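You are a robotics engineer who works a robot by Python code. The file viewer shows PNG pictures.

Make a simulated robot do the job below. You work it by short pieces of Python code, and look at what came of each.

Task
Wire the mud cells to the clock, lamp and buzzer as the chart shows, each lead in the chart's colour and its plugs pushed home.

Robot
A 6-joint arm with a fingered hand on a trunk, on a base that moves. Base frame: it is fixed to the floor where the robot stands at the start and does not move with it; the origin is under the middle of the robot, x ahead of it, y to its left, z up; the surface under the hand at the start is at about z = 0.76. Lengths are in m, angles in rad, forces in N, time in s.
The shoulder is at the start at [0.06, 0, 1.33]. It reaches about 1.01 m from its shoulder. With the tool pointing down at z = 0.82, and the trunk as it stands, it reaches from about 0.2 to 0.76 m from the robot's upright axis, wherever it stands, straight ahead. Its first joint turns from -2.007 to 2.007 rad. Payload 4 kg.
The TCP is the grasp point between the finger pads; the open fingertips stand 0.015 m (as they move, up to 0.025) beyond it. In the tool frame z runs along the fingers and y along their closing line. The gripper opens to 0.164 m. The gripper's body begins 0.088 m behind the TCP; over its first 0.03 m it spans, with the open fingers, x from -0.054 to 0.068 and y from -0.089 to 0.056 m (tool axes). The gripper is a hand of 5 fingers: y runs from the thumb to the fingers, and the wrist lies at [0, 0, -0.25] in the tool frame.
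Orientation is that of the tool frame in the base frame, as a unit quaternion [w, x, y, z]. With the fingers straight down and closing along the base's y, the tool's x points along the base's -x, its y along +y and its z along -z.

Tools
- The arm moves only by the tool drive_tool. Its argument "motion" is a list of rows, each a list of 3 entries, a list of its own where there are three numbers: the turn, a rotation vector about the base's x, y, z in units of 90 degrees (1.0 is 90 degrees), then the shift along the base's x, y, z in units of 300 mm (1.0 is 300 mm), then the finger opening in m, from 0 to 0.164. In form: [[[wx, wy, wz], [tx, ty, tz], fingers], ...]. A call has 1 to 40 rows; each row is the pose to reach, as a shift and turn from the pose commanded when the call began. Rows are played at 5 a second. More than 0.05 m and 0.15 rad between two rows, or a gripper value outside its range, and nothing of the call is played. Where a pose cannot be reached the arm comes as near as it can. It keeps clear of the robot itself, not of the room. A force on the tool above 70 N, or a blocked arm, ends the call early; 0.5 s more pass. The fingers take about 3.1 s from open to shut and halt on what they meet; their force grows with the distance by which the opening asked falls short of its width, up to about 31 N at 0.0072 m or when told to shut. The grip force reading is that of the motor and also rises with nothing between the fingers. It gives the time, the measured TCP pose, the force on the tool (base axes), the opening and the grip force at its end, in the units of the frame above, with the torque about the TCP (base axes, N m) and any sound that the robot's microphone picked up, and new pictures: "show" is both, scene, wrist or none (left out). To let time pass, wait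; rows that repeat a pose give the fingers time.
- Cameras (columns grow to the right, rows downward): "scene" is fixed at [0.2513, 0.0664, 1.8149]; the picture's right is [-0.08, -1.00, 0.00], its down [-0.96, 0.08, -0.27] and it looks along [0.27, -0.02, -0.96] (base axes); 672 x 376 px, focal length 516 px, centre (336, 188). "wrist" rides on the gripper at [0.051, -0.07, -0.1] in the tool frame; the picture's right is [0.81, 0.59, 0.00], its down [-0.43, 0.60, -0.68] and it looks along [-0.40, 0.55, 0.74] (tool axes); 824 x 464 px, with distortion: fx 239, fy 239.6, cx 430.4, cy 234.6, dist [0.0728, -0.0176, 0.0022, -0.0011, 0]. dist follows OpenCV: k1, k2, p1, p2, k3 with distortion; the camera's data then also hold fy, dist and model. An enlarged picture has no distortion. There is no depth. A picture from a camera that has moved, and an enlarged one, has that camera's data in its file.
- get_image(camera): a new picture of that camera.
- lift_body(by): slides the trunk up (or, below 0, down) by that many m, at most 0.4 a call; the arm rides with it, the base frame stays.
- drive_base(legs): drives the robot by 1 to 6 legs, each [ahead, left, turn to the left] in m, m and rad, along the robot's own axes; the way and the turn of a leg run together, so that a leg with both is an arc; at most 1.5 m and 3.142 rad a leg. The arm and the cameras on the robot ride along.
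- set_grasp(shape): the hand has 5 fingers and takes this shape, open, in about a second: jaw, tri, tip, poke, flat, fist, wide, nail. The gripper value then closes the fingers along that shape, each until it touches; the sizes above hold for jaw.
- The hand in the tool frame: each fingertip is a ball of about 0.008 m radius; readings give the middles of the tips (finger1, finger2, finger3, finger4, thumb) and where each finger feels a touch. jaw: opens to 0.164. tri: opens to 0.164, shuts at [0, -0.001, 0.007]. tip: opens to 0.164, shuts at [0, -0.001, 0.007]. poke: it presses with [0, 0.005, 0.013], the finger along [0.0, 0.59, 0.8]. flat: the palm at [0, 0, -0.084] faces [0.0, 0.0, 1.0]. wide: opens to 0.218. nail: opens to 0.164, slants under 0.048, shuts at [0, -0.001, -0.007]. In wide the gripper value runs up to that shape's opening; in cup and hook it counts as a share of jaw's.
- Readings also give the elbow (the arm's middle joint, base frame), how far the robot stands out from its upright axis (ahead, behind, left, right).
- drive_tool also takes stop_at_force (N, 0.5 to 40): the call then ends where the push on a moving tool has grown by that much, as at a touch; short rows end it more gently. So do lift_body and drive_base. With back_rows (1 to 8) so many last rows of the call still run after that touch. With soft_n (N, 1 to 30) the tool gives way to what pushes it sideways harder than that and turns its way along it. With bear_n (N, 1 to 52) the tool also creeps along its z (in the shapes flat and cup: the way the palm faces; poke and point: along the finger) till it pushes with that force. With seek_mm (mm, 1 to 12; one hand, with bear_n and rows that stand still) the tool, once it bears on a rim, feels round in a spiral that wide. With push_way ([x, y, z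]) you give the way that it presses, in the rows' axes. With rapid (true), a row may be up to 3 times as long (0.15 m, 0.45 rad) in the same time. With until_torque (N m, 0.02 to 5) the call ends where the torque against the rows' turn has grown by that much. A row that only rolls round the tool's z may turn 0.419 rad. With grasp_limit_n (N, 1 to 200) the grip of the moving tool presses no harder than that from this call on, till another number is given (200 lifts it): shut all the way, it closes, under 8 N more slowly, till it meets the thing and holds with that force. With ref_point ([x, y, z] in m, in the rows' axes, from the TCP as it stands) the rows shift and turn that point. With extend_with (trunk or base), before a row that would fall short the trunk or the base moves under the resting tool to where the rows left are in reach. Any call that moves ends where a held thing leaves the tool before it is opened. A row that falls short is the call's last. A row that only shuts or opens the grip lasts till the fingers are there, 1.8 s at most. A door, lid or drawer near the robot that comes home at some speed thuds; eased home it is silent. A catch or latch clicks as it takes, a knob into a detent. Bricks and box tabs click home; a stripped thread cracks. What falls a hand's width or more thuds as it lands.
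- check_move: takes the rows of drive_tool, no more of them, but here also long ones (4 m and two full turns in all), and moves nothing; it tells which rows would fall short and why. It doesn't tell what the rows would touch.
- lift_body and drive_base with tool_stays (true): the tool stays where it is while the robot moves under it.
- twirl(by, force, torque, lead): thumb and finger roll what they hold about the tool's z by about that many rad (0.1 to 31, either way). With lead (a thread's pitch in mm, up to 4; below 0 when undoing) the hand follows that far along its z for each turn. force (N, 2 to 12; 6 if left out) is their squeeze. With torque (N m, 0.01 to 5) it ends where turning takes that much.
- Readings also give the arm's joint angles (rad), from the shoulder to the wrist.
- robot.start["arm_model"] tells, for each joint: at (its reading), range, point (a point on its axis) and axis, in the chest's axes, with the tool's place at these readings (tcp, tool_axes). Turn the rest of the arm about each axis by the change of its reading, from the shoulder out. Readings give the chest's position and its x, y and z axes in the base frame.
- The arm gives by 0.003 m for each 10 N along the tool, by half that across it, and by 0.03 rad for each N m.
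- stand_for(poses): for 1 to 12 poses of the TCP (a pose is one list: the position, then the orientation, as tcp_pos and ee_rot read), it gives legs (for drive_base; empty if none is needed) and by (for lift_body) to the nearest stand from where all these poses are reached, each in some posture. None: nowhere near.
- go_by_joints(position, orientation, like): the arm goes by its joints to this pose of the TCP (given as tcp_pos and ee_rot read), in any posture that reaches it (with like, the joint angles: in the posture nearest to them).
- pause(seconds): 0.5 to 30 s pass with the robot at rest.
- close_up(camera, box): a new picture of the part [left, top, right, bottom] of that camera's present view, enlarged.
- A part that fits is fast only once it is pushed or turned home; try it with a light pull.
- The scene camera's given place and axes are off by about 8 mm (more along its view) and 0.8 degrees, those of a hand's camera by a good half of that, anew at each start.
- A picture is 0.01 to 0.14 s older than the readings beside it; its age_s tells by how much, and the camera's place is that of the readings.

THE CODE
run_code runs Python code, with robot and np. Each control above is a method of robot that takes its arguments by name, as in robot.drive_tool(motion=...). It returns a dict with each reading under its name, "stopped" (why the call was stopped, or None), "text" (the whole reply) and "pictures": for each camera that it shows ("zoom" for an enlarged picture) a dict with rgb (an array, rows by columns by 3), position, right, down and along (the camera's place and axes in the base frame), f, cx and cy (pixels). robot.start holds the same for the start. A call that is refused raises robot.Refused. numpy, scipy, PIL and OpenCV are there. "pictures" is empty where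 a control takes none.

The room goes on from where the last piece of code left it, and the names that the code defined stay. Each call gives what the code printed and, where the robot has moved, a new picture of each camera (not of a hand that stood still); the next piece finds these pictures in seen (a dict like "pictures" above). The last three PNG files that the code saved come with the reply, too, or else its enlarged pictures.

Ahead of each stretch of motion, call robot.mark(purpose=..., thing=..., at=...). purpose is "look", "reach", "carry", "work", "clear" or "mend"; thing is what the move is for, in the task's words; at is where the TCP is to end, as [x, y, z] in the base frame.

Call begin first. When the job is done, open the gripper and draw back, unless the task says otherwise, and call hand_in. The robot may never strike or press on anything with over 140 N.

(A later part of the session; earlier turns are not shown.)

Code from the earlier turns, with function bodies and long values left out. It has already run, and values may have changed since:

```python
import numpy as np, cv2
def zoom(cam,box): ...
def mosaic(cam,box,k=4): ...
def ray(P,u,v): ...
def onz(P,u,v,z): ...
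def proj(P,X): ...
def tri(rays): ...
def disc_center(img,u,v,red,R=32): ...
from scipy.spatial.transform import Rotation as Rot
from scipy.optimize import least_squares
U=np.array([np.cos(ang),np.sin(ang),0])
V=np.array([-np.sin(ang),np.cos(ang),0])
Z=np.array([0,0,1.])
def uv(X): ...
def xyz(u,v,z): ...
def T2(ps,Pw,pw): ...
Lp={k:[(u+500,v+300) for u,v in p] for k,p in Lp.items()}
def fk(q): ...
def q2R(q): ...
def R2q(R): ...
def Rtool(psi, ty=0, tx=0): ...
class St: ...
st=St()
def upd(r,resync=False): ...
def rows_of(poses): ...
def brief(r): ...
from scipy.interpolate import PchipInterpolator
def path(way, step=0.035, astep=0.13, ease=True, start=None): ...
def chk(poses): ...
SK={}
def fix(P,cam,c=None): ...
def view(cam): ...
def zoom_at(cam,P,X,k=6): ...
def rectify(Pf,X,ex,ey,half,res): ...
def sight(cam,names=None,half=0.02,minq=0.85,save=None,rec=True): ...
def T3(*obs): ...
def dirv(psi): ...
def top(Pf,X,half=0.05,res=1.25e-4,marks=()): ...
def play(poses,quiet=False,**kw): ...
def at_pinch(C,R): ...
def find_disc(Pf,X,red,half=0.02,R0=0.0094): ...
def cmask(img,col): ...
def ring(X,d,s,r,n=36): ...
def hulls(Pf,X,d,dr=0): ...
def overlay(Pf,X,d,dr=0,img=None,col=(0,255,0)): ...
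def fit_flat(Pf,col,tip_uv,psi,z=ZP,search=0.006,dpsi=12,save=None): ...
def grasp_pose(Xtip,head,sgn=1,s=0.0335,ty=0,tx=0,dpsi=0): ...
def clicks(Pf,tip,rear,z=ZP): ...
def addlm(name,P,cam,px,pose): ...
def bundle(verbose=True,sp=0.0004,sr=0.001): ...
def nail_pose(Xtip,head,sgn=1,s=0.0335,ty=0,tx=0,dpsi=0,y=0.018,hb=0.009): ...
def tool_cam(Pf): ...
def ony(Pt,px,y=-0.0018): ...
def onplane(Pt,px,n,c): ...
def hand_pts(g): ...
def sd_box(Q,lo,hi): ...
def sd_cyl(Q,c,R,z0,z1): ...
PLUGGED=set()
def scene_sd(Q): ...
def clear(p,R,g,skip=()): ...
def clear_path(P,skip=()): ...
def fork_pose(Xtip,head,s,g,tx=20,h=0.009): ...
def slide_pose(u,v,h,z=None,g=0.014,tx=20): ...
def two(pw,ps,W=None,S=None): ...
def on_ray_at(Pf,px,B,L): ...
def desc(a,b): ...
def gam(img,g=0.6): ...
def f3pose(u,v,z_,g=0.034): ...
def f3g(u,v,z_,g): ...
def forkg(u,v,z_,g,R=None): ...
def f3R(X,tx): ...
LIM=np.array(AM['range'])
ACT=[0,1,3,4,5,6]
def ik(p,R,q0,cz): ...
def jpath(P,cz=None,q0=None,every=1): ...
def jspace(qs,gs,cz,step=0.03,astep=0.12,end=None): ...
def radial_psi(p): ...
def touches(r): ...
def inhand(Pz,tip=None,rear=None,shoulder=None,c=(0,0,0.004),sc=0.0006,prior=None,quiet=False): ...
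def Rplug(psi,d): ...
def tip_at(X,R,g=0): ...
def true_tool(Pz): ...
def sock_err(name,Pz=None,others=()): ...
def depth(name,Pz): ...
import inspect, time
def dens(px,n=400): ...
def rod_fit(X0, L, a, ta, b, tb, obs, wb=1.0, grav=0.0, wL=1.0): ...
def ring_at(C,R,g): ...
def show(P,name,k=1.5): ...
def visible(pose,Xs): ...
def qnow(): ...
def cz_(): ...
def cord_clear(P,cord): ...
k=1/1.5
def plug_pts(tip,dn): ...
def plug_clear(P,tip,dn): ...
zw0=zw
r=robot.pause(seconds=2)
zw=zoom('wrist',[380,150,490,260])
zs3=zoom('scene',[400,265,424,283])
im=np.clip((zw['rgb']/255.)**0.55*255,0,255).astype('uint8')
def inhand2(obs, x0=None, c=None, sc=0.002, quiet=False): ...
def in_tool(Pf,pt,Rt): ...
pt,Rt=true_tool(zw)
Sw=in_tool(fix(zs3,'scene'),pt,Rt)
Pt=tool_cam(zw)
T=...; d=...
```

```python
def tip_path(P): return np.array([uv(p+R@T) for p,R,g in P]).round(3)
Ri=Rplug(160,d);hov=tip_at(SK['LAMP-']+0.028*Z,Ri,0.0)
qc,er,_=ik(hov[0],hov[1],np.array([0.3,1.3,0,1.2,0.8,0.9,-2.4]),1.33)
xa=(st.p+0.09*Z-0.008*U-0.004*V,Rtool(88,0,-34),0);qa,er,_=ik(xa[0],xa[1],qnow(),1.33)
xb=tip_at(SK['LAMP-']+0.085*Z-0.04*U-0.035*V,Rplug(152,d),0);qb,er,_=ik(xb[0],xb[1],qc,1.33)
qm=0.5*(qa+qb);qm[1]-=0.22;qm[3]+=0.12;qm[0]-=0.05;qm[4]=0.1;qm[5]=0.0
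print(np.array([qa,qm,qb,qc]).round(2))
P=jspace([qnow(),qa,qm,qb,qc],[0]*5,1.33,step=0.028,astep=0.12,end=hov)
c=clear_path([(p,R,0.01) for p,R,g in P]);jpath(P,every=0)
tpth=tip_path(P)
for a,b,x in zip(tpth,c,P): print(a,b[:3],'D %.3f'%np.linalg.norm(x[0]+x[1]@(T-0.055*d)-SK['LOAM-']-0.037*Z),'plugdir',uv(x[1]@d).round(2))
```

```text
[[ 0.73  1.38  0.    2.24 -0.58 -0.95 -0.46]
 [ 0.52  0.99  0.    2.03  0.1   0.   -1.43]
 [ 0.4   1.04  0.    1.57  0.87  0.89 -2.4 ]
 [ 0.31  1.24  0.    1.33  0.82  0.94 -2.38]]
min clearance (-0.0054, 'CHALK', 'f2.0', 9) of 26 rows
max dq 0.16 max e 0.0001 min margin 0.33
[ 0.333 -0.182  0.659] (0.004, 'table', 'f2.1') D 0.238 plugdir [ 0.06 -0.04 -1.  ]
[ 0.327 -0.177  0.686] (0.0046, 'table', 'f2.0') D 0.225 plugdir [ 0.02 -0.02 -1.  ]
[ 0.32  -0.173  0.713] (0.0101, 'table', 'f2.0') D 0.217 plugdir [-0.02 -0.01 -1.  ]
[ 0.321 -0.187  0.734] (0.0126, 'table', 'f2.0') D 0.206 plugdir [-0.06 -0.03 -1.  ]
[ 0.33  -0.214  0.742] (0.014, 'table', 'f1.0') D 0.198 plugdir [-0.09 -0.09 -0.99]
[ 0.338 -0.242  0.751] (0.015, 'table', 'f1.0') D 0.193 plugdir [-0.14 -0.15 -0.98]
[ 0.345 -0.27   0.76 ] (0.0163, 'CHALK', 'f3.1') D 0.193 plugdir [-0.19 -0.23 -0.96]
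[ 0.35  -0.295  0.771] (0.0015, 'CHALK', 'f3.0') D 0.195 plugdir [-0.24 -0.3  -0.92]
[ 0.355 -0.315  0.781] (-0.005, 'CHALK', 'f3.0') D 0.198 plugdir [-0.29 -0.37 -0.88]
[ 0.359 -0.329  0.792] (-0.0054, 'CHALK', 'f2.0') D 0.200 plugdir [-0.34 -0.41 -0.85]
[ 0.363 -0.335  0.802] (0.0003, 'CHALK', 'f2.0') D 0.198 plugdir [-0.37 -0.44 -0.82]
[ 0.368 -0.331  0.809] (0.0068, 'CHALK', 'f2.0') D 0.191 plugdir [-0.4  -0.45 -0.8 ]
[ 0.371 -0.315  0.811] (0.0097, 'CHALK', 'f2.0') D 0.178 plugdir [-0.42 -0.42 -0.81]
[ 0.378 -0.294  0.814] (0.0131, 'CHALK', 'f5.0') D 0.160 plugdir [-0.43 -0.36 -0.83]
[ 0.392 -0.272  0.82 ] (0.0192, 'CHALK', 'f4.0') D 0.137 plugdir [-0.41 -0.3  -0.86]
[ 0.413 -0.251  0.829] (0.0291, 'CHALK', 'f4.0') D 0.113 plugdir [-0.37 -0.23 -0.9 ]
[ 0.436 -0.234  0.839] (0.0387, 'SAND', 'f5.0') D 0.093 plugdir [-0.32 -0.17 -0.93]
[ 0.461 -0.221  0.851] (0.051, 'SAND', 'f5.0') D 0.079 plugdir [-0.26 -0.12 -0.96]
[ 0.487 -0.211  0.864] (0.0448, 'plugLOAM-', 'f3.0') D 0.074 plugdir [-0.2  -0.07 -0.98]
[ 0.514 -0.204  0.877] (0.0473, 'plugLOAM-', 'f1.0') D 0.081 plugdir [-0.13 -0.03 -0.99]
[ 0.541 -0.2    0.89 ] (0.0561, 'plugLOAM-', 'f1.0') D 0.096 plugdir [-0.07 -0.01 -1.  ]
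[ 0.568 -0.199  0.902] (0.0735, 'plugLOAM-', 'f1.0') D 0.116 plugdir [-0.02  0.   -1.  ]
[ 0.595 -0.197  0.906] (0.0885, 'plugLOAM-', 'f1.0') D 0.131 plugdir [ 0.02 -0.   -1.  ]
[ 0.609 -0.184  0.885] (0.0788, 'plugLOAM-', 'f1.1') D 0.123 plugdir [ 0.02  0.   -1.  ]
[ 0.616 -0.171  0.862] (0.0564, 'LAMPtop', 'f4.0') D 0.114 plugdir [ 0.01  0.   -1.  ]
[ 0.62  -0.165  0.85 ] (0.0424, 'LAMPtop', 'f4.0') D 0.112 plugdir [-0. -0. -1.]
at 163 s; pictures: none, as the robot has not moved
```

```python
def traj(q0,q1,way,off,cz=None,N=15,sp=0.006,g=(0,0),end=None,step=0.03,astep=0.125,down=None,sd=0.5,fix_first=None):
    # joint path whose point 'off' (tool frame) follows the polyline 'way' (between the two ends)
    cz=cz_() if cz is None else cz;c=np.array([0.001,-0.001,cz])
    def pt(q): p,R,_=fk(q);return p+c+R@off,R
    Wp=np.array([pt(q0)[0]]+list(way)+[pt(q1)[0]]);s=np.r_[0,np.cumsum(np.linalg.norm(np.diff(Wp,axis=0),axis=1))]
    Y=PchipInterpolator(s,Wp)(np.linspace(0,s[-1],N))
    Q0=np.linspace(q0,q1,N)
    def res(x):
        Q=Q0.copy();Q[1:-1,ACT]=x.reshape(N-2,6);o=[]
        for i in range(1,N-1):
            X,R=pt(Q[i]);o.append((X-Y[i])/sp)
            if down is not None: o.append((R@down+Z)/sd)
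            if fix_first is not None and i<=fix_first: o.append(Rot.from_matrix(R@pt(q0)[1].T).as_rotvec()/(0.04*i))
        o.append(np.diff(Q[:,ACT],2,axis=0).ravel()/0.04);o.append(np.diff(Q[:,ACT],axis=0).ravel()/0.4)
        o.append(np.maximum(0,np.maximum(LIM[ACT,0]+0.1-Q[1:-1,ACT],Q[1:-1,ACT]-LIM[ACT,1]+0.1)).ravel()/0.01)
        return np.concatenate(o)
    r=least_squares(res,Q0[1:-1,ACT].ravel(),max_nfev=15);Q=Q0.copy();Q[1:-1,ACT]=r.x.reshape(N-2,6)
    gs=np.interp(np.linspace(0,1,N),np.linspace(0,1,len(g)),g)
    return jspace(Q,gs,cz,step=step,astep=astep,end=end)
def report(P,anchor=None,g=0.01,every=1):
    c=[clear(p,R,max(g_,g)) for p,R,g_ in P];print('min clear',min(c),len(P),'rows');jpath(P,every=0)
    for i,(b,x) in enumerate(zip(c,P)):
        if i%every==0 or i==len(P)-1: print(i,uv(x[0]+x[1]@T).round(3),b,('D %.3f'%np.linalg.norm(x[0]+x[1]@(T-0.055*d)-SK[anchor]-0.037*Z)) if anchor else '','dir',uv(x[1]@d).round(2),'win',uv(x[1][:,1]).round(1))
t0=time.time()
P=traj(qnow(),qc,[xyz(0.318,-0.185,0.73),xyz(0.325,-0.2,0.81),xyz(0.40,-0.22,0.875),xyz(0.52,-0.22,0.905),xyz(0.60,-0.18,0.885)],T,end=hov,down=d,fix_first=2)
print(time.time()-t0);report(P,'LOAM-')
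```

```text
3.9267618656158447
min clear (0.006, 'table', 'f2.1') 20 rows
max dq 0.23 max e 0.0001 min margin 0.13
0 [ 0.331 -0.182  0.66 ] (0.006, 'table', 'f2.1') D 0.239 dir [ 0.06 -0.05 -1.  ] win [0.8 0.  0.7]
1 [ 0.325 -0.182  0.689] (0.0068, 'table', 'f2.0') D 0.226 dir [ 0.01 -0.05 -1.  ] win [0.8 0.  0.6]
2 [ 0.32  -0.183  0.719] (0.0097, 'table', 'f3.0') D 0.214 dir [-0.04 -0.07 -1.  ] win [0.8 0.  0.6]
3 [ 0.318 -0.187  0.748] (0.0249, 'table', 'f2.0') D 0.203 dir [-0.09 -0.11 -0.99] win [0.8 0.1 0.5]
4 [ 0.32  -0.192  0.778] (0.0369, 'SAND', 'f3.0') D 0.193 dir [-0.15 -0.16 -0.98] win [0.9 0.2 0.5]
5 [ 0.326 -0.198  0.806] (0.0357, 'SAND', 'f3.0') D 0.182 dir [-0.19 -0.24 -0.95] win [0.9 0.2 0.4]
6 [ 0.34  -0.204  0.83 ] (0.0423, 'SAND', 'f3.0') D 0.169 dir [-0.22 -0.31 -0.92] win [0.9 0.3 0.3]
7 [ 0.361 -0.21   0.85 ] (0.0511, 'SAND', 'f1.0') D 0.151 dir [-0.24 -0.39 -0.89] win [0.9 0.4 0.3]
8 [ 0.385 -0.216  0.866] (0.0626, 'SAND', 'f1.0') D 0.134 dir [-0.24 -0.44 -0.86] win [0.8 0.5 0.2]
9 [ 0.411 -0.221  0.879] (0.0749, 'SAND', 'f1.0') D 0.117 dir [-0.26 -0.48 -0.84] win [0.8 0.6 0.2]
10 [ 0.439 -0.224  0.888] (0.0777, 'plugLOAM-', 'f2.0') D 0.103 dir [-0.27 -0.5  -0.82] win [0.8 0.6 0.1]
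11 [ 0.467 -0.224  0.897] (0.0668, 'plugLOAM-', 'f2.0') D 0.096 dir [-0.27 -0.5  -0.82] win [0.8 0.7 0.1]
12 [ 0.496 -0.223  0.902] (0.0633, 'plugLOAM-', 'f2.0') D 0.095 dir [-0.27 -0.47 -0.84] win [0.7 0.7 0.1]
13 [ 0.525 -0.218  0.904] (0.065, 'plugLOAM-', 'f1.0') D 0.100 dir [-0.26 -0.43 -0.87] win [0.7 0.7 0.1]
14 [ 0.552 -0.208  0.902] (0.0668, 'plugLOAM-', 'f1.0') D 0.106 dir [-0.23 -0.36 -0.9 ] win [0.6 0.8 0.2]
15 [ 0.574 -0.196  0.896] (0.0703, 'plugLOAM-', 'f1.0') D 0.112 dir [-0.19 -0.29 -0.94] win [0.5 0.8 0.3]
16 [ 0.593 -0.186  0.888] (0.0745, 'plugLOAM-', 'f1.0') D 0.117 dir [-0.14 -0.22 -0.97] win [0.5 0.8 0.4]
17 [ 0.607 -0.176  0.877] (0.0719, 'LAMPtop', 'f4.0') D 0.119 dir [-0.09 -0.13 -0.99] win [0.4 0.8 0.5]
18 [ 0.617 -0.168  0.86 ] (0.0531, 'LAMPtop', 'f4.0') D 0.115 dir [-0.03 -0.05 -1.  ] win [0.3 0.8 0.6]
19 [ 0.62  -0.165  0.85 ] (0.0424, 'LAMPtop', 'f4.0') D 0.112 dir [-0. -0. -1.] win [0.3 0.7 0.6]
at 163 s; pictures: none, as the robot has not moved
```

```python
robot.mark(purpose='carry',thing='black lead plug to LAMP-',at=[float(a) for a in hov[0]])
r=play(P)
zw=zoom('wrist',[380,150,490,260]);show(zw,'w.png',1.5);zs=zoom('scene',[310,90,460,220]);show(zs,'a.png',2)
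```

```text
t 168.1 uvz [ 0.6168 -0.1715  0.8907] err mm [-0.3 -0.2 -0.2] deg [-0.3  -0.08 -0.61] F [-0.3, 0.6, -0.3] T [0.01, 0.02, 0.03] gap 0.0297 grip 14.8 stopped None
  q [0.309, 1.225, 0.0, 1.356, 0.834, 0.923, -2.389] chest [0.0024, -0.0005, 1.3299]
   fingertips: [[0.0074, -0.0037, -0.0004], [0.0108, 0.0075, 0.0024], [-0.0128, 0.0094, 0.0028], [-0.0091, -0.0039, 0.0003], [-0.0001, -0.0145, 0.0009]]
   touch: [[0.0062, -0.0019, 0.0014], [0.0074, 0.0065, 0.001], [-0.0072, 0.007, 0.001], [-0.0056, -0.0024, 0.0024], -]
   joints allow a turn about the tool's z of: [5.411, -0.524]
at 169 s; pictures: scene, wrist, w.png, a.png
```

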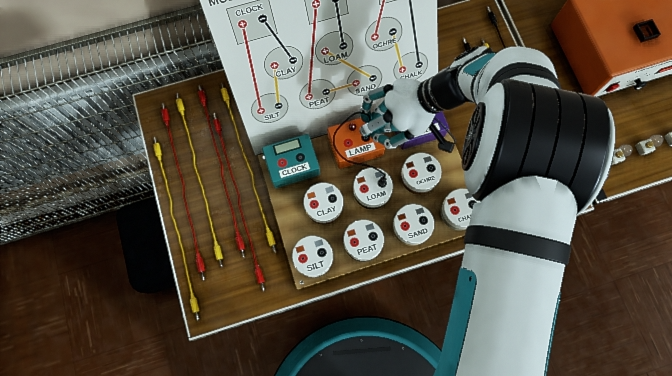

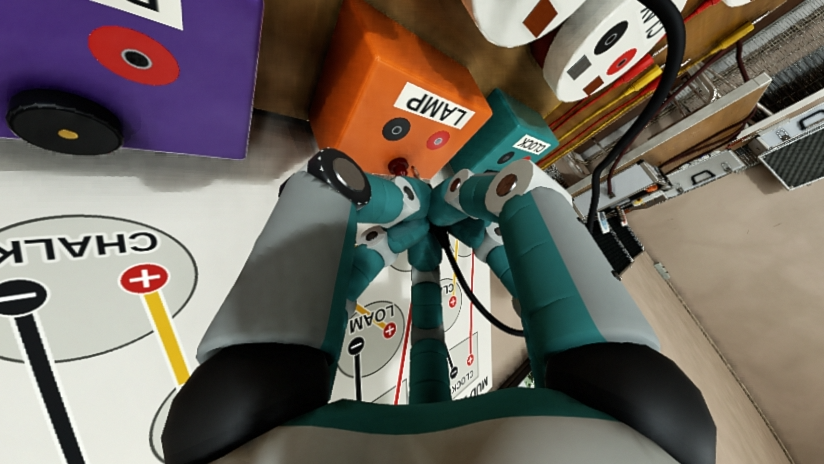

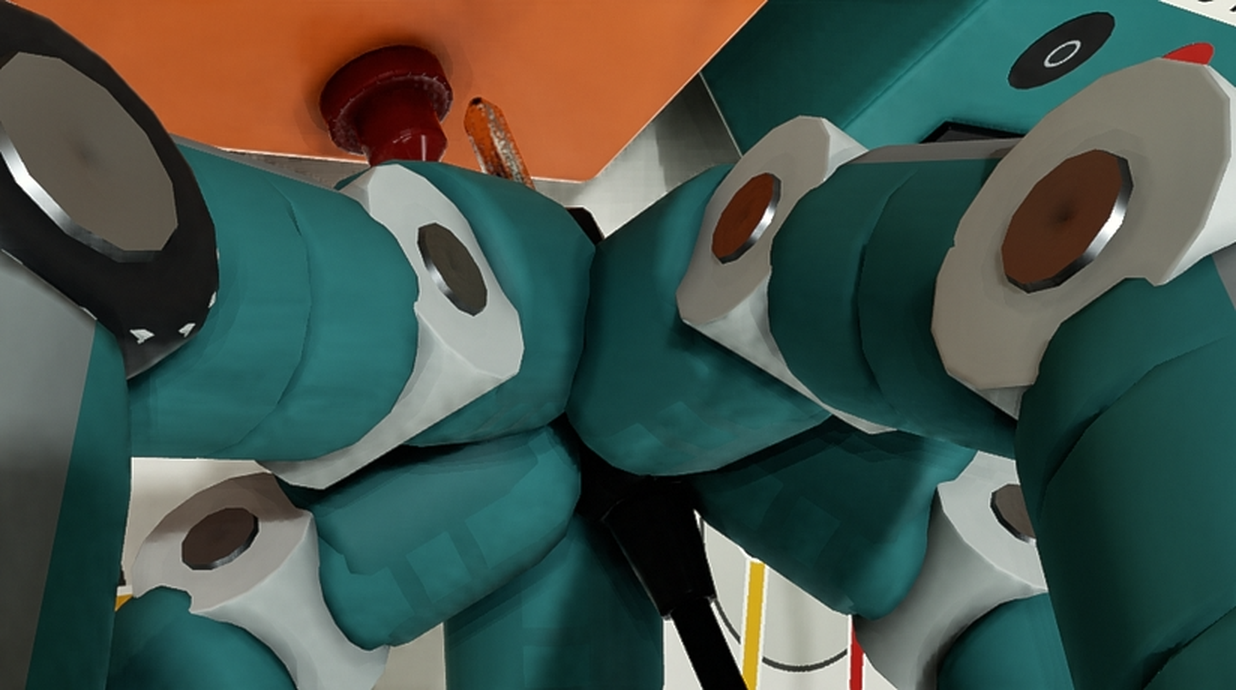

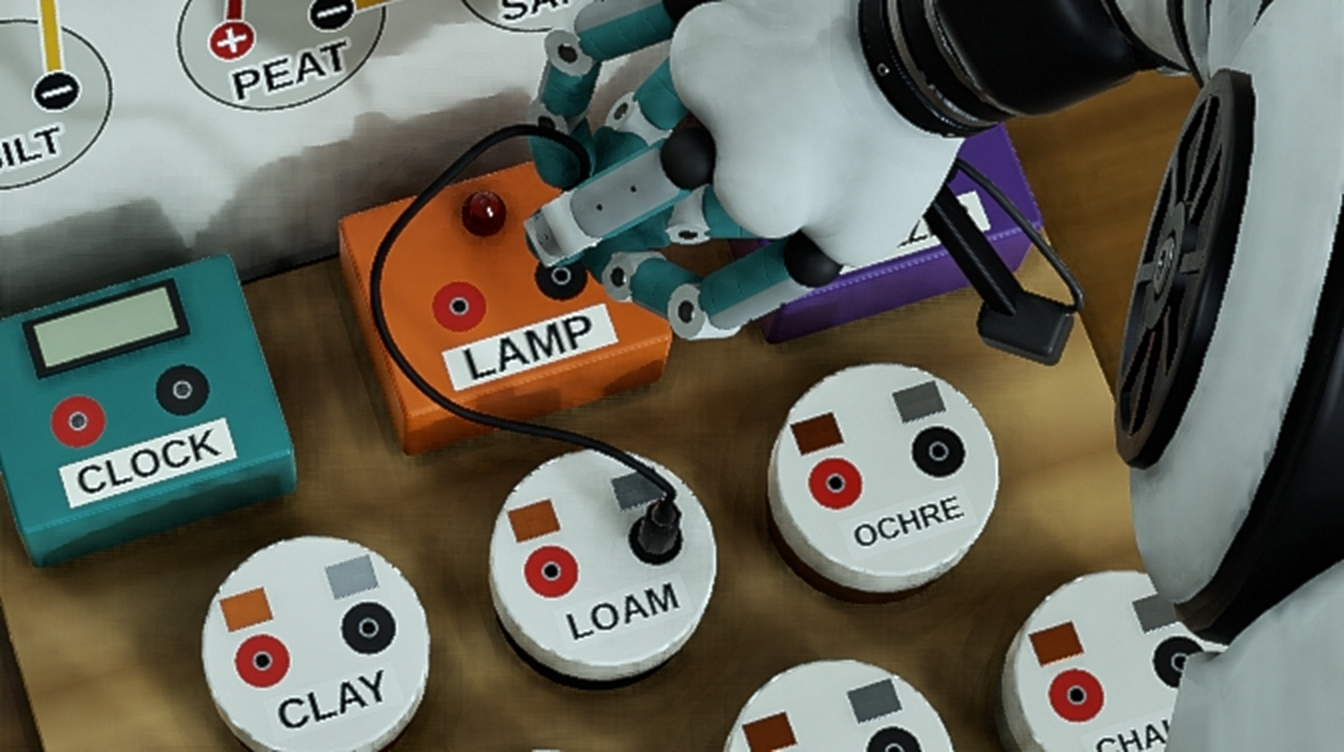

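```python
def refit(Pz,tip,rear=None,s0=0.040,sc=0.0005):
    global T,d
    Pt=tool_cam(Pz);ob=[(Pt,0,tip,0.15)]+([(Pt,0.055,rear,0.3)] if rear is not None else [])
    T0,d0=T.copy(),d.copy()
    def res(x):
        dd=np.array([x[3],x[4],1.]);dd/=np.linalg.norm(dd);o=list((x[:3]-s0*dd-(T0-s0*d0))/sc)+list((dd-d0)/0.05)
        for P,s,px,sg in ob:
            X=x[:3]-s*dd;o+=list((proj(P,X)-px)/P['f']*np.linalg.norm(X-P['position'])/(sg*1e-3))
        return o
    s=least_squares(res,np.r_[T,d[:2]/d[2]],x_scale=[.001]*3+[.03]*2);T=s.x[:3];d=np.r_[s.x[3:],1];d/=np.linalg.norm(d)
    print('T',T.round(4),'d',d.round(3),'tilt %.1f'%np.degrees(np.arccos(d[2])),'moved mm',((T-T0)*1e3).round(1),'cost %.1f'%s.cost)
refit(zw,(477*k,99*k),(690*k,603*k))
e=sock_err('LAMP-',others=['LAMP+'])
def servo(e,h,psi=None):
    # shift so that the tip stands h over the socket; straighten the plug about its tip
    R=st.R if psi is None else Rplug(psi,d)
    X=st.p+st.R@T-e+h*Z
    return tip_at(X,R,0.0)
x=servo(e,0.004,160);print(np.degrees(Rot.from_matrix(x[1]@st.R.T).magnitude()))
robot.mark(purpose='carry',thing='black lead plug to LAMP-',at=[float(a) for a in x[0]])
r=play(path([x],step=0.012))
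zw=zoom('wrist',[380,150,490,260]);e=sock_err('LAMP-',others=['LAMP+'])
zt=zoom('wrist',[390,140,440,190]);show(zt,'a.png',1.5);show(zw,'w.png',1.5)
```

```text
T [-0.0012 -0.0178  0.0378] d [-0.025 -0.575  0.818] tilt 35.1 moved mm [0.2 1.2 1.1] cost 0.4
LAMP- d(uv) mm [-1.7 -0.3] R 9.43 q 1.0 | LAMP+ d(uv) mm [-1.7 -0.4] R 9.47 q 1.0 | 
tip - socket mm [ 0.96  1.85 26.57] seen dir [ 0.0005  0.0366 -0.9993]
2.39885496231175
t 172.5 uvz [ 0.6158 -0.1716  0.8685] err mm [-0.  -0.3 -0.2] deg [-0.22 -0.28 -0.38] F [-0.3, 0.5, 0.3] T [0.0, -0.02, -0.04] gap 0.0297 grip 14.7 stopped None
  q [0.297, 1.257, 0.0, 1.349, 0.826, 0.869, -2.393] chest [0.0025, -0.0004, 1.3299]
   fingertips: [[0.0074, -0.0037, -0.0004], [0.0108, 0.0075, 0.0024], [-0.0128, 0.0094, 0.0028], [-0.0091, -0.0039, 0.0003], [-0.0001, -0.0145, 0.0009]]
   touch: [[0.0061, -0.0021, 0.0009], [0.0074, 0.0062, 0.0011], [-0.0075, 0.0065, 0.002], [-0.0062, -0.002, 0.0031], -]
   joints allow a turn about the tool's z of: [5.411, -0.524]
LAMP- d(uv) mm [-0.8  0.3] R 9.46 q 0.94 | LAMP+ d(uv) mm [-0.8  0.4] R 9.5 q 1.0 | 
tip - socket mm [-1.14 -0.15  4.82] seen dir [ 0.0033 -0.005  -1.    ]
at 173 s; pictures: scene, wrist, a.png, w.png
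```

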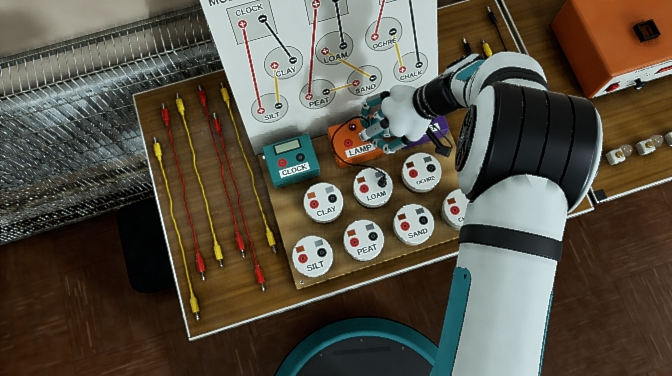

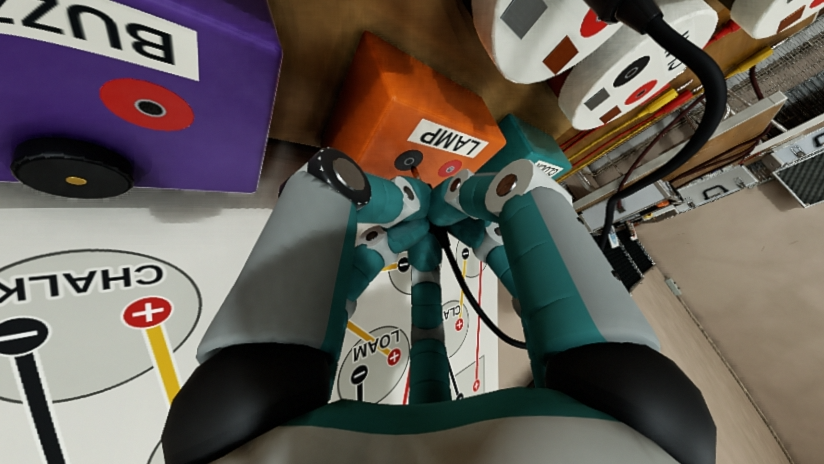

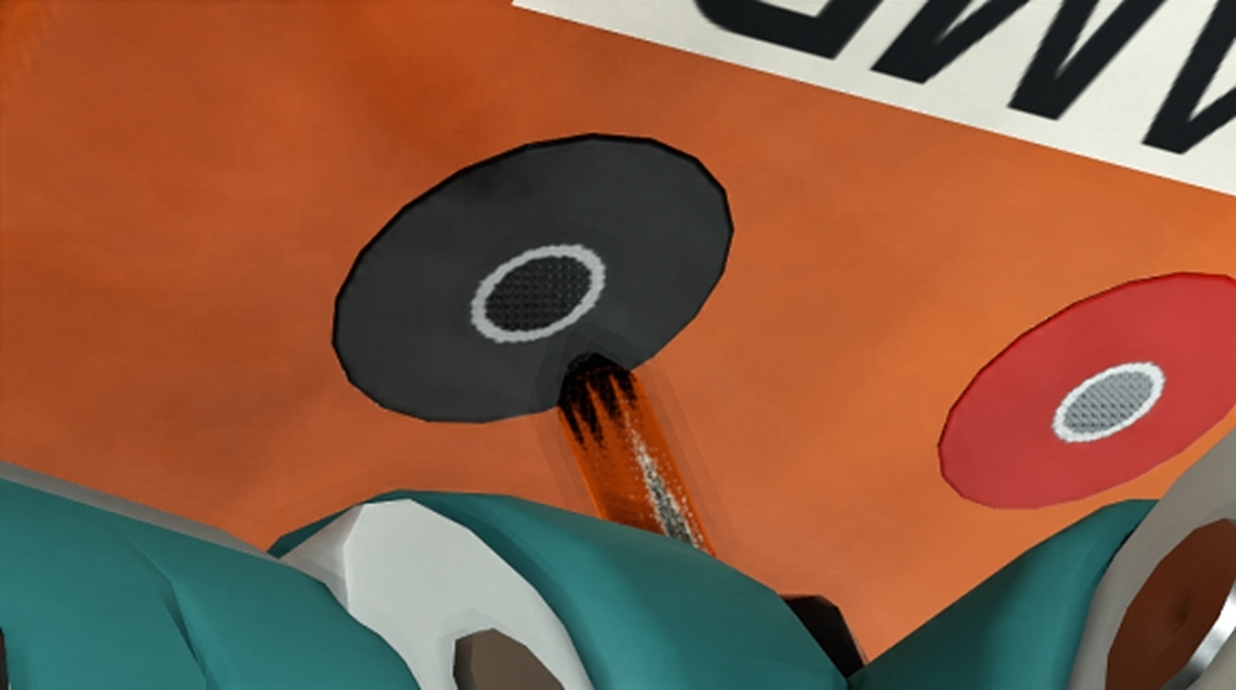

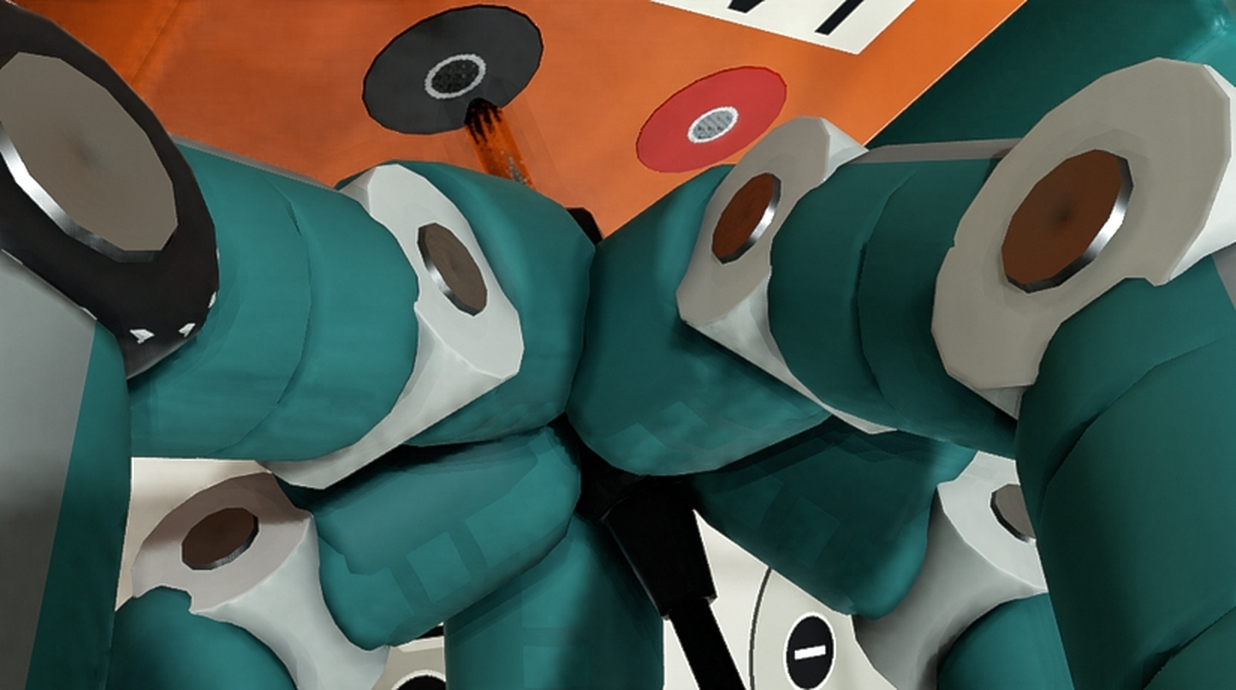

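```python
x=servo(e,0.003);home=servo(e,-0.018)
robot.mark(purpose='work',thing='black lead plug into LAMP-',at=[float(a) for a in home[0]])
P=[x]+[(x[0]-Z*0.002*i,x[1],0.0) for i in range(1,9)]
r=play(P,stop_at_force=4)
zw=zoom('wrist',[380,150,490,260]);show(zw,'w.png',1.5);depth('LAMP-',zw);print((st.p-home[0])*1e3)
```

```text
t 176.1 uvz [ 0.6168 -0.1701  0.8534] err mm [-0.6  1.1 -0. ] deg [-0.22 -0.28 -0.38] F [-0.2, 0.5, 0.8] T [-0.01, 0.0, 0.0] gap 0.0297 grip 14.9 stopped stopped in row 9: the force on the tool changed by as much as was asked; the commanded pose now lies on the row's line, as far along as the tool got
  q [0.295, 1.299, 0.0, 1.307, 0.827, 0.867, -2.393] chest [0.0023, -0.0004, 1.3299]
   fingertips: [[0.0074, -0.0037, -0.0004], [0.0108, 0.0075, 0.0024], [-0.0128, 0.0094, 0.0028], [-0.0091, -0.0039, 0.0003], [0.0, -0.0126, 0.0001]]
   touch: [[0.0055, -0.0021, 0.0017], [0.0076, 0.0063, 0.0012], [-0.0068, 0.0074, 0.0007], [-0.0054, -0.0019, 0.0026], -]
   joints allow a turn about the tool's z of: [5.411, -0.524]
   stopped in row 9: the force on the tool changed by as much as was asked; the commanded pose now lies on the row's line, as far along as the tool got
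tip - socket (model) mm [  0.4   0.3 -12.5]
[0.     0.     7.5622]
at 176 s; pictures: scene, wrist, w.png
```

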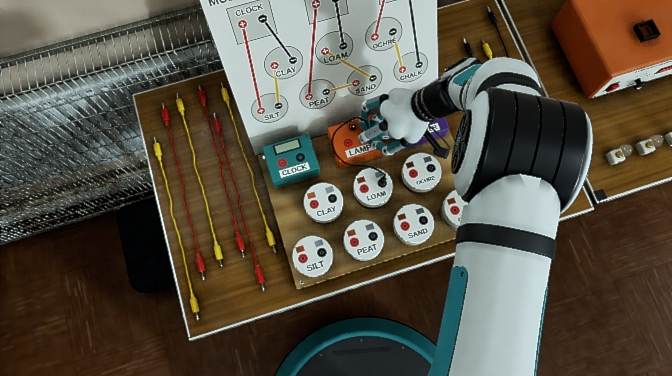

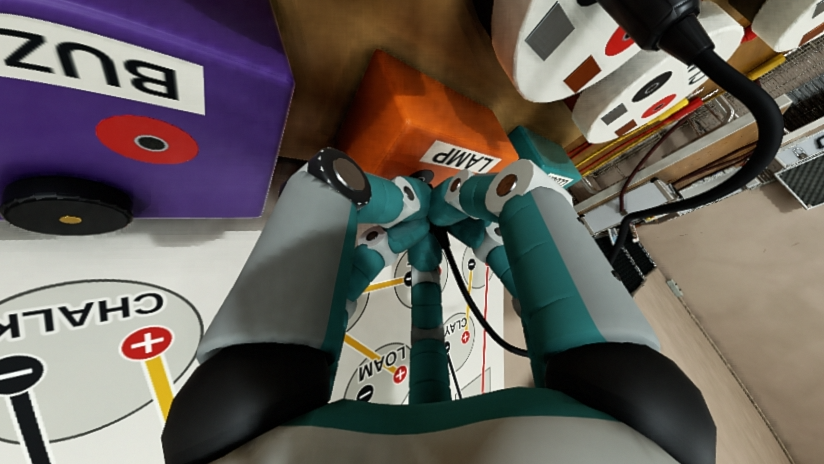

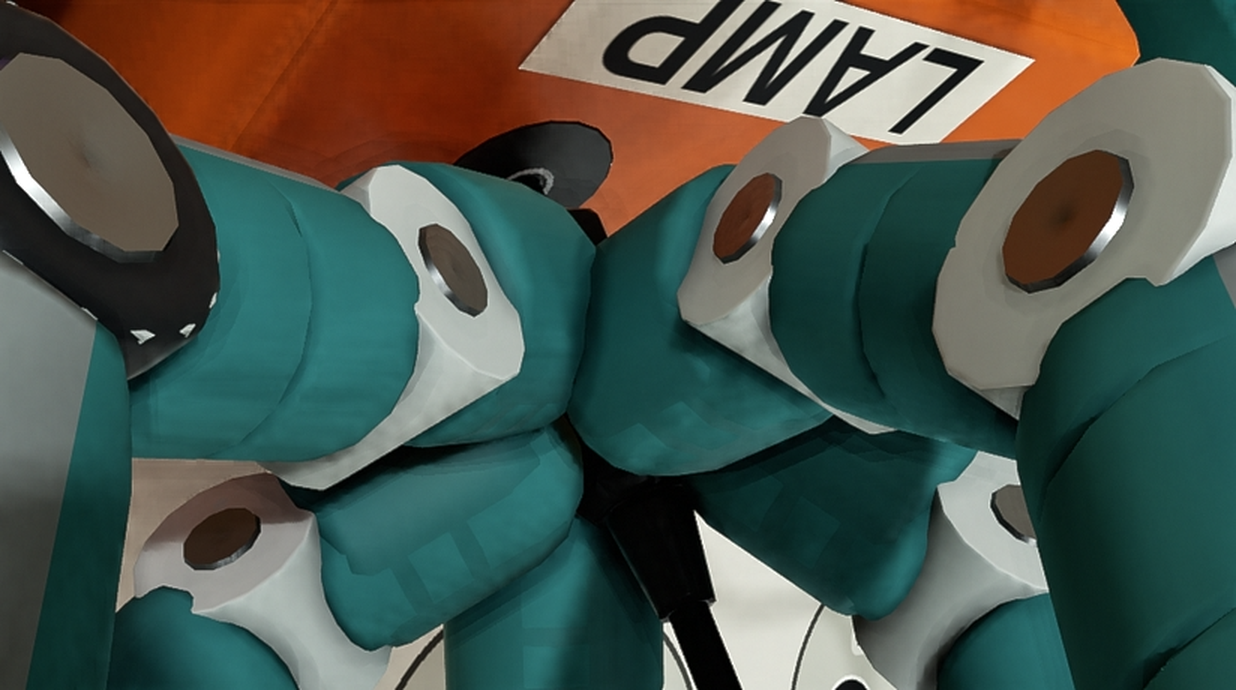

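```python
def comp(R,F):
    f=R.T@F;return R@(f*np.array([0.00015,0.00015,0.0003]))
def push_rows(home,F=19,z0=None):
    p,R,_=home;z0=(st.p-p)[2] if z0 is None else z0;rows=[]
    n=max(1,int(round(z0/0.0025)))
    for t in np.linspace(0,1,n+1)[1:]: rows.append((p+Z*z0*(1-t)+comp(R,-Z*6*t),R,0.0))
    for f in np.linspace(6,F,4)[1:]: rows.append((p+comp(R,-Z*f),R,0.0))
    return rows
P=push_rows(home,20);print([((a[0]-home[0])*1e3).round(1) for a in P])
r=play(P,grasp_limit_n=22,stop_at_force=24)
zw=zoom('wrist',[380,150,490,260]);show(zw,'w.png',1.5);depth('LAMP-',zw)
```

```text
[array([0. , 0.1, 4.5]), array([0. , 0.3, 1.5]), array([ 0. ,  0.4, -1.5]), array([ 0.1,  0.8, -2.7]), array([ 0.1,  1.1, -3.8]), array([ 0.1,  1.4, -5. ])]
t 179.8 uvz [ 0.6171 -0.1709  0.8449] err mm [-0.2 -1.   4.1] deg [-0.12 -0.4  -0.41] F [-1.0, -1.1, 13.5] T [-0.04, -0.01, 0.0] gap 0.0303 grip 22.0 stopped None
  q [0.295, 1.323, 0.0, 1.286, 0.833, 0.866, -2.398] chest [0.0011, 0.0005, 1.3292]
   fingertips: [[0.0091, -0.0023, -0.0008], [0.011, 0.0093, 0.0023], [-0.012, 0.0072, 0.0016], [-0.0077, -0.0028, -0.0002], [0.0, -0.0119, 0.0001]]
   touch: [[0.006, -0.001, 0.0025], [0.0075, 0.0063, 0.0011], [-0.008, 0.0069, 0.0009], [-0.0048, -0.0024, 0.0041], -]
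   joints allow a turn about the tool's z of: [5.411, -0.524]
   heard: snap
tip - socket (model) mm [ -0.6   0.2 -19.2]
at 180 s; pictures: scene, wrist, w.png
```

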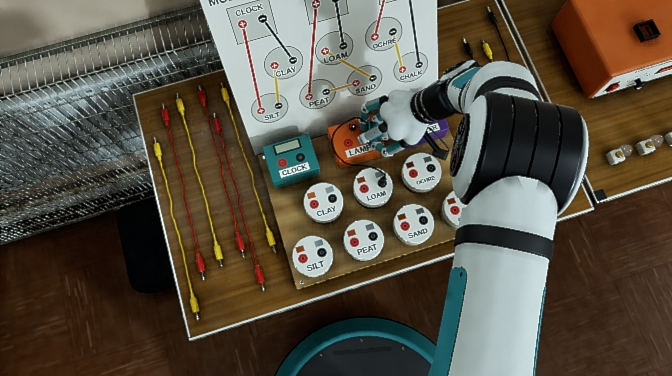

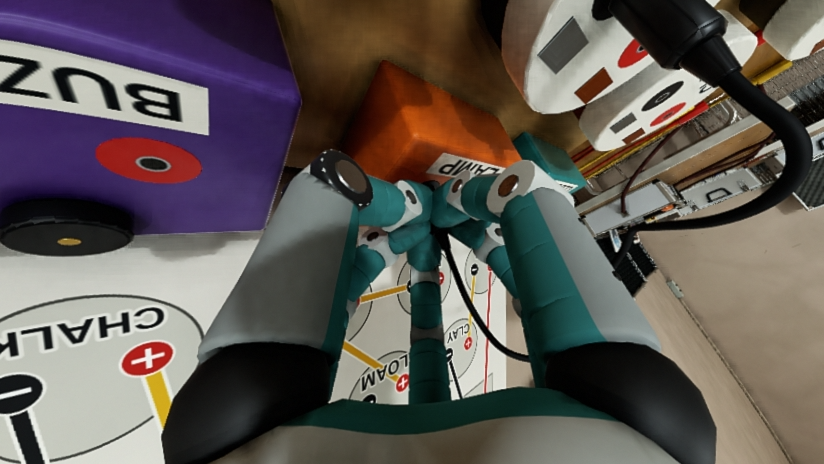

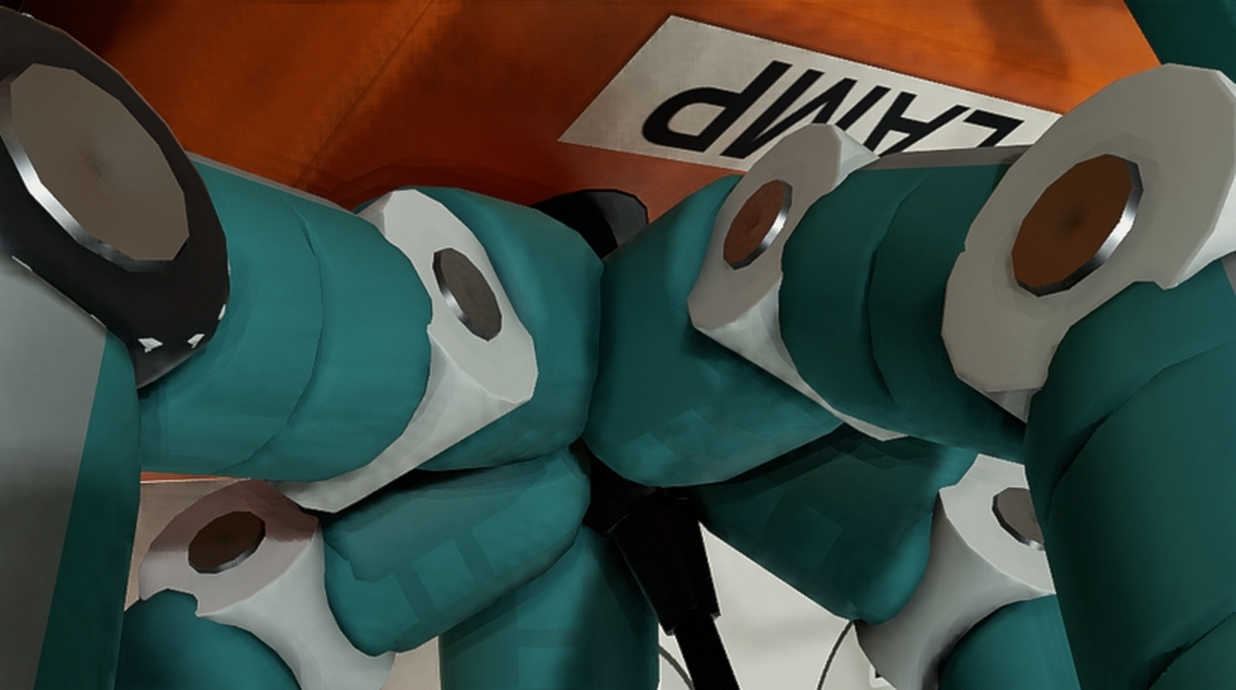

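```python
print(Lp)
def best_ik(p,R,cz=1.33,base=(0,0,0),seeds=None):
    c,s=np.cos(base[2]),np.sin(base[2]);B=np.array([[c,-s,0],[s,c,0],[0,0,1]]);p2=B.T@(p-np.array([base[0],base[1],0]));R2=B.T@R;out=[]
    for q0 in seeds or ([0,1.2,0,1.5,0,0.8,0],[0,1.2,0,1.5,0.8,0.8,-2],[0,1.2,0,1.5,-0.8,0.8,2],[0,1.4,0,1.8,0,-0.8,0],[0,1.4,0,1.5,0,-0.8,2.5],[0,1.4,0,1.5,0,-0.8,-2.5]):
        q,e,pts=ik(p2,R2,np.array(q0,float),cz);m=np.minimum(q-LIM[:,0],LIM[:,1]-q)[ACT].min();out.append((round(e,3),-round(m,2),q.round(2).tolist()))
    return sorted(out)[0]
for name,(u,v) in dict(R3=(0.39,0.124),R1=(0.448,0.233),R2=(0.467,0.144),K2=(0.404,-0.464),K3=(0.467,-0.539)).items():
    for cz in (1.33,1.45):
        for b in (0,0.1):
            p,R,g=fork_pose(xyz(u,v,0.7665),180,0.041,0.036,tx=45,h=0.008)
            print(name,cz,b,best_ik(p,R,cz,base=(b*U[0],b*U[1],0),seeds=[[0,1.2,0,1.5,0,0.8,0]]))
```

```text
{'Y1': [(792, 1281), (783, 1248), (775, 1193), (770, 1173), (619, 549)], 'R1': [(814, 1118), (807, 1085), (797, 1033), (793, 1014), (651, 412)], 'Y2': [(888, 1068), (879, 1036), (868, 984), (863, 964), (709, 374)], 'R2': [(976, 1029), (967, 998), (955, 946), (951, 928), (797, 340)], 'R3': [(1054, 1163), (1045, 1131), (1033, 1077), (1028, 1057), (858, 453)], 'Y3': [(1101, 1011), (1091, 979), (1078, 928), (1072, 910), (886, 332)], 'K1': [(2034, 832), (2020, 802), (2001, 753), (1993, 735), (1745, 180)], 'K2': [(2142, 806), (2129, 776), (2109, 728), (2102, 710), (1857, 156)], 'Y4': [(2221, 805), (2207, 775), (2187, 727), (2180, 709), (1929, 155)], 'K3': [(2225, 654), (2213, 625), (2193, 578), (2186, 561), (1952, 27)]}
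R3 1.33 0 (np.float64(0.0), np.float64(-0.21), [-0.48, 1.5, 0.0, 1.22, 0.19, 1.2, 0.11])
R3 1.33 0.1 (np.float64(0.0), np.float64(-0.46), [-0.53, 1.39, 0.0, 1.58, 0.26, 0.95, 0.06])
R3 1.45 0 (np.float64(0.0), np.float64(-0.11), [-0.48, 1.92, 0.0, 0.69, 0.18, 1.31, 0.13])
R3 1.45 0.1 (np.float64(0.0), np.float64(-0.43), [-0.53, 1.74, 0.0, 1.2, 0.26, 0.98, 0.07])
R1 1.33 0 (np.float64(0.0), np.float64(0.09), [-0.62, 1.74, 0.0, 0.64, 0.27, 1.51, 0.27])
R1 1.33 0.1 (np.float64(0.0), np.float64(-0.24), [-0.69, 1.5, 0.0, 1.22, 0.35, 1.17, 0.2])
R1 1.45 0 (np.float64(0.048), np.float64(0.05), [-0.62, 1.98, 0.0, 0.44, 0.26, 1.47, 0.26])
R1 1.45 0.1 (np.float64(0.0), np.float64(-0.14), [-0.69, 1.92, 0.0, 0.7, 0.34, 1.27, 0.24])
R2 1.33 0 (np.float64(0.0), np.float64(0.06), [-0.48, 1.7, 0.0, 0.74, 0.18, 1.48, 0.16])
R2 1.33 0.1 (np.float64(0.0), np.float64(-0.26), [-0.52, 1.47, 0.0, 1.29, 0.23, 1.15, 0.12])
R2 1.45 0 (np.float64(0.042), np.float64(0.12), [-0.48, 2.04, 0.0, 0.33, 0.17, 1.53, 0.17])
R2 1.45 0.1 (np.float64(0.0), np.float64(-0.18), [-0.52, 1.87, 0.0, 0.81, 0.22, 1.23, 0.14])
K2 1.33 0 (np.float64(0.044), np.float64(0.19), [0.46, 1.87, 0.0, 0.32, -0.44, 1.6, -0.54])
K2 1.33 0.1 (np.float64(0.0), np.float64(-0.05), [0.56, 1.71, 0.0, 0.72, -0.53, 1.37, -0.49])
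K2 1.45 0 (np.float64(0.106), np.float64(0.08), [0.46, 2.01, 0.0, 0.3, -0.42, 1.49, -0.49])
K2 1.45 0.1 (np.float64(0.043), np.float64(-0.04), [0.56, 2.01, 0.0, 0.4, -0.51, 1.38, -0.51])
K3 1.33 0 (np.float64(0.133), np.float64(0.23), [0.48, 1.83, 0.0, 0.3, -0.42, 1.64, -0.57])
K3 1.33 0.1 (np.float64(0.064), np.float64(0.13), [0.57, 1.82, 0.0, 0.39, -0.5, 1.54, -0.61])
K3 1.45 0 (np.float64(0.186), np.float64(0.12), [0.47, 1.95, 0.0, 0.3, -0.4, 1.53, -0.53])
K3 1.45 0.1 (np.float64(0.125), np.float64(0.05), [0.57, 1.99, 0.0, 0.3, -0.48, 1.46, -0.58])
at 180 s; pictures: none, as the robot has not moved
```

```python
robot.mark(purpose='work',thing='black lead plug in LAMP-, light pull test',at=[float(a) for a in st.p+0.005*Z])
def pull_rows(Fnow,Fp=3.0):
    p=st.p-comp(st.R,-np.array(Fnow))+comp(st.R,Z*Fp)+0.0005*Z;return [((st.p+p)/2,st.R,0.0),(p,st.R,0.0),(p,st.R,0.0)]
P=pull_rows(st.last['force']);print((P[-1][0]-st.p)*1e3)
r=play(P);zw=zoom('wrist',[380,150,490,260]);depth('LAMP-',zw)
for g_,dz in ((0.022,0.001),(0.03,0.005),(0.038,0.012),(0.042,0.03)): print(g_,clear(st.p+dz*Z,st.R,g_),plug_clear([(st.p+dz*Z,st.R,g_)],SK['LAMP-']-0.018*Z,-Z))
```

```text
[-0.2476 -1.3842  4.7138]
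t 180.9 uvz [ 0.617  -0.1708  0.8453] err mm [-0.1  0.5 -0.2] deg [-0.33 -0.24 -0.49] F [0.3, 0.8, 4.0] T [-0.06, -0.04, 0.0] gap 0.0303 grip 21.5 stopped None
  q [0.295, 1.318, 0.0, 1.293, 0.831, 0.862, -2.398] chest [0.0023, 0.0005, 1.3294]
   fingertips: [[0.0081, -0.0026, -0.0006], [0.0113, 0.0085, 0.0009], [-0.012, 0.0072, 0.0016], [-0.0093, -0.0031, -0.0016], [0.0, -0.0119, 0.0001]]
   touch: [[0.0054, -0.0014, 0.0032], [0.008, 0.0064, 0.0014], [-0.0073, 0.0066, 0.0016], [-0.0048, -0.003, 0.0036], -]
   joints allow a turn about the tool's z of: [5.411, -0.524]
tip - socket (model) mm [  0.9   0.9 -18.5]
0.022 (-0.0011, 'LAMP', 'f5.0') [0.0004]
0.03 (0.0006, 'LAMP', 'f5.0') [0.0061]
0.038 (0.0053, 'LAMP', 'f5.0') [0.0102]
0.042 (0.0221, 'LAMP', 'f5.0') [0.0133]
at 181 s; pictures: scene, wrist, 459_zoom.png
```

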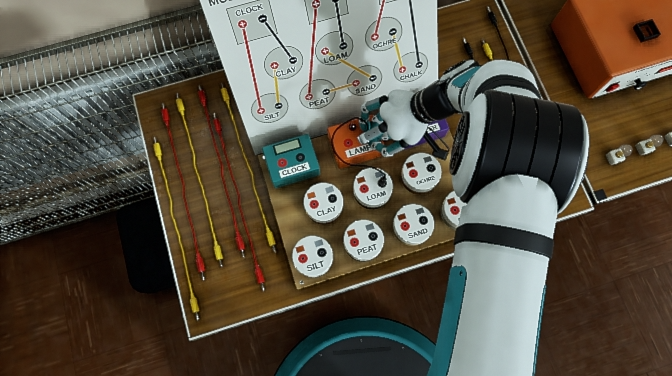

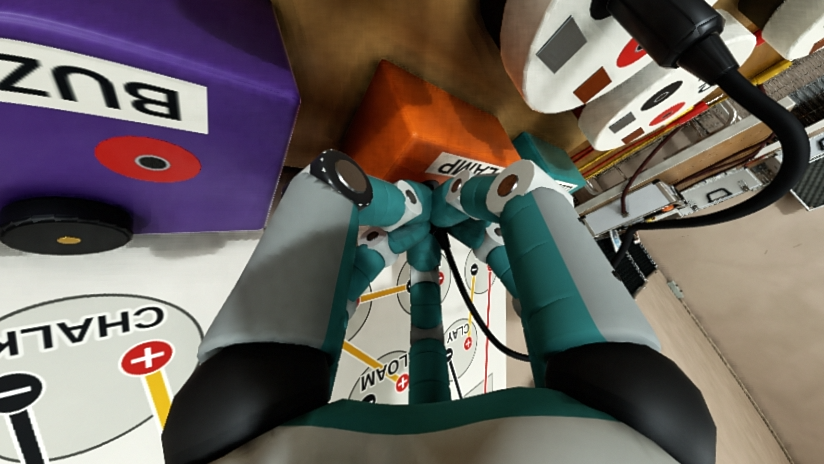

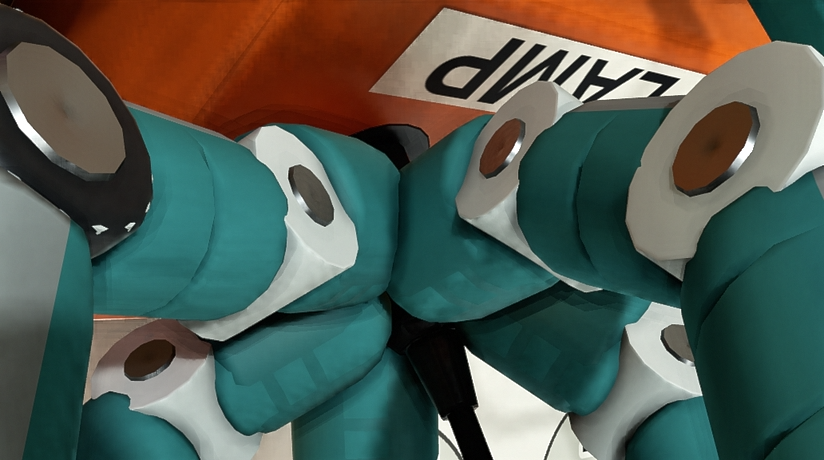

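```python
p=st.p+0.0026*Z;r=play([(p,st.R,0.0)]*3);depth('LAMP-',view('wrist'))
def release(name,up=0.13,g=0.045):
    p,R=st.p.copy(),st.R.copy();PLUGGED.add(name)
    e=p+up*Z-0.02*R[:,2]
    robot.mark(purpose='clear',thing='plug in '+name,at=[float(a) for a in e])
    P=[(p,R,0.014),(p,R,0.022),(p+0.002*Z,R,0.027),(p+0.006*Z,R,0.034),(p+0.016*Z,R,0.042),(p+0.036*Z,R,g)]
    return P+path([(e,R,g)],start=P[-1],ease=False,step=0.03)
if r['force'][2]<-1.5:
    r=play(release('LAMP-'))
    zs=zoom('scene',[260,90,500,290]);show(zs,'a.png',2)
```

```text
t 183.9 uvz [ 0.6162 -0.1702  0.846 ] err mm [-1.   0.9 -2.1] deg [-0.33 -0.31 -0.27] F [1.4, 0.3, -3.4] T [-0.05, -0.05, -0.01] gap 0.0299 grip 21.8 stopped None
  q [0.293, 1.311, 0.0, 1.302, 0.833, 0.859, -2.4] chest [0.0033, 0.0, 1.3295]
   mean force: [2.14, 0.03, -3.41]
   fingertips: [[0.0088, -0.0035, -0.0015], [0.0113, 0.0085, 0.0009], [-0.0118, 0.0073, 0.0012], [-0.0084, -0.0033, 0.0], [0.0, -0.0119, 0.0001]]
   touch: [[0.0057, -0.001, 0.0019], [0.0071, 0.0062, 0.0006], [-0.0069, 0.0057, 0.0003], [-0.0056, -0.0032, 0.0046], -]
   joints allow a turn about the tool's z of: [5.411, -0.524]
tip - socket (model) mm [ -0.7   1.5 -17.5]
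t 196.6 uvz [ 0.6115 -0.1834  0.9942] err mm [-1.7 -1.5 -0.3] deg [-0.32 -0.17 -0.34] F [-0.4, -0.1, -0.3] T [-0.01, 0.04, 0.0] gap 0.0446 grip 0.0 stopped None
  q [0.316, 0.972, 0.0, 1.511, 0.749, 0.96, -2.293] chest [0.0027, 0.0014, 1.3296]
   fingertips: [[0.028, -0.0095, 0.007], [0.0179, 0.0246, 0.007], [-0.0183, 0.0253, 0.0073], [-0.0287, -0.01, 0.0065], [0.0, -0.0308, 0.0059]]
   joints allow a turn about the tool's z of: [5.236, -0.698]
at 197 s; pictures: scene, wrist, a.png
```

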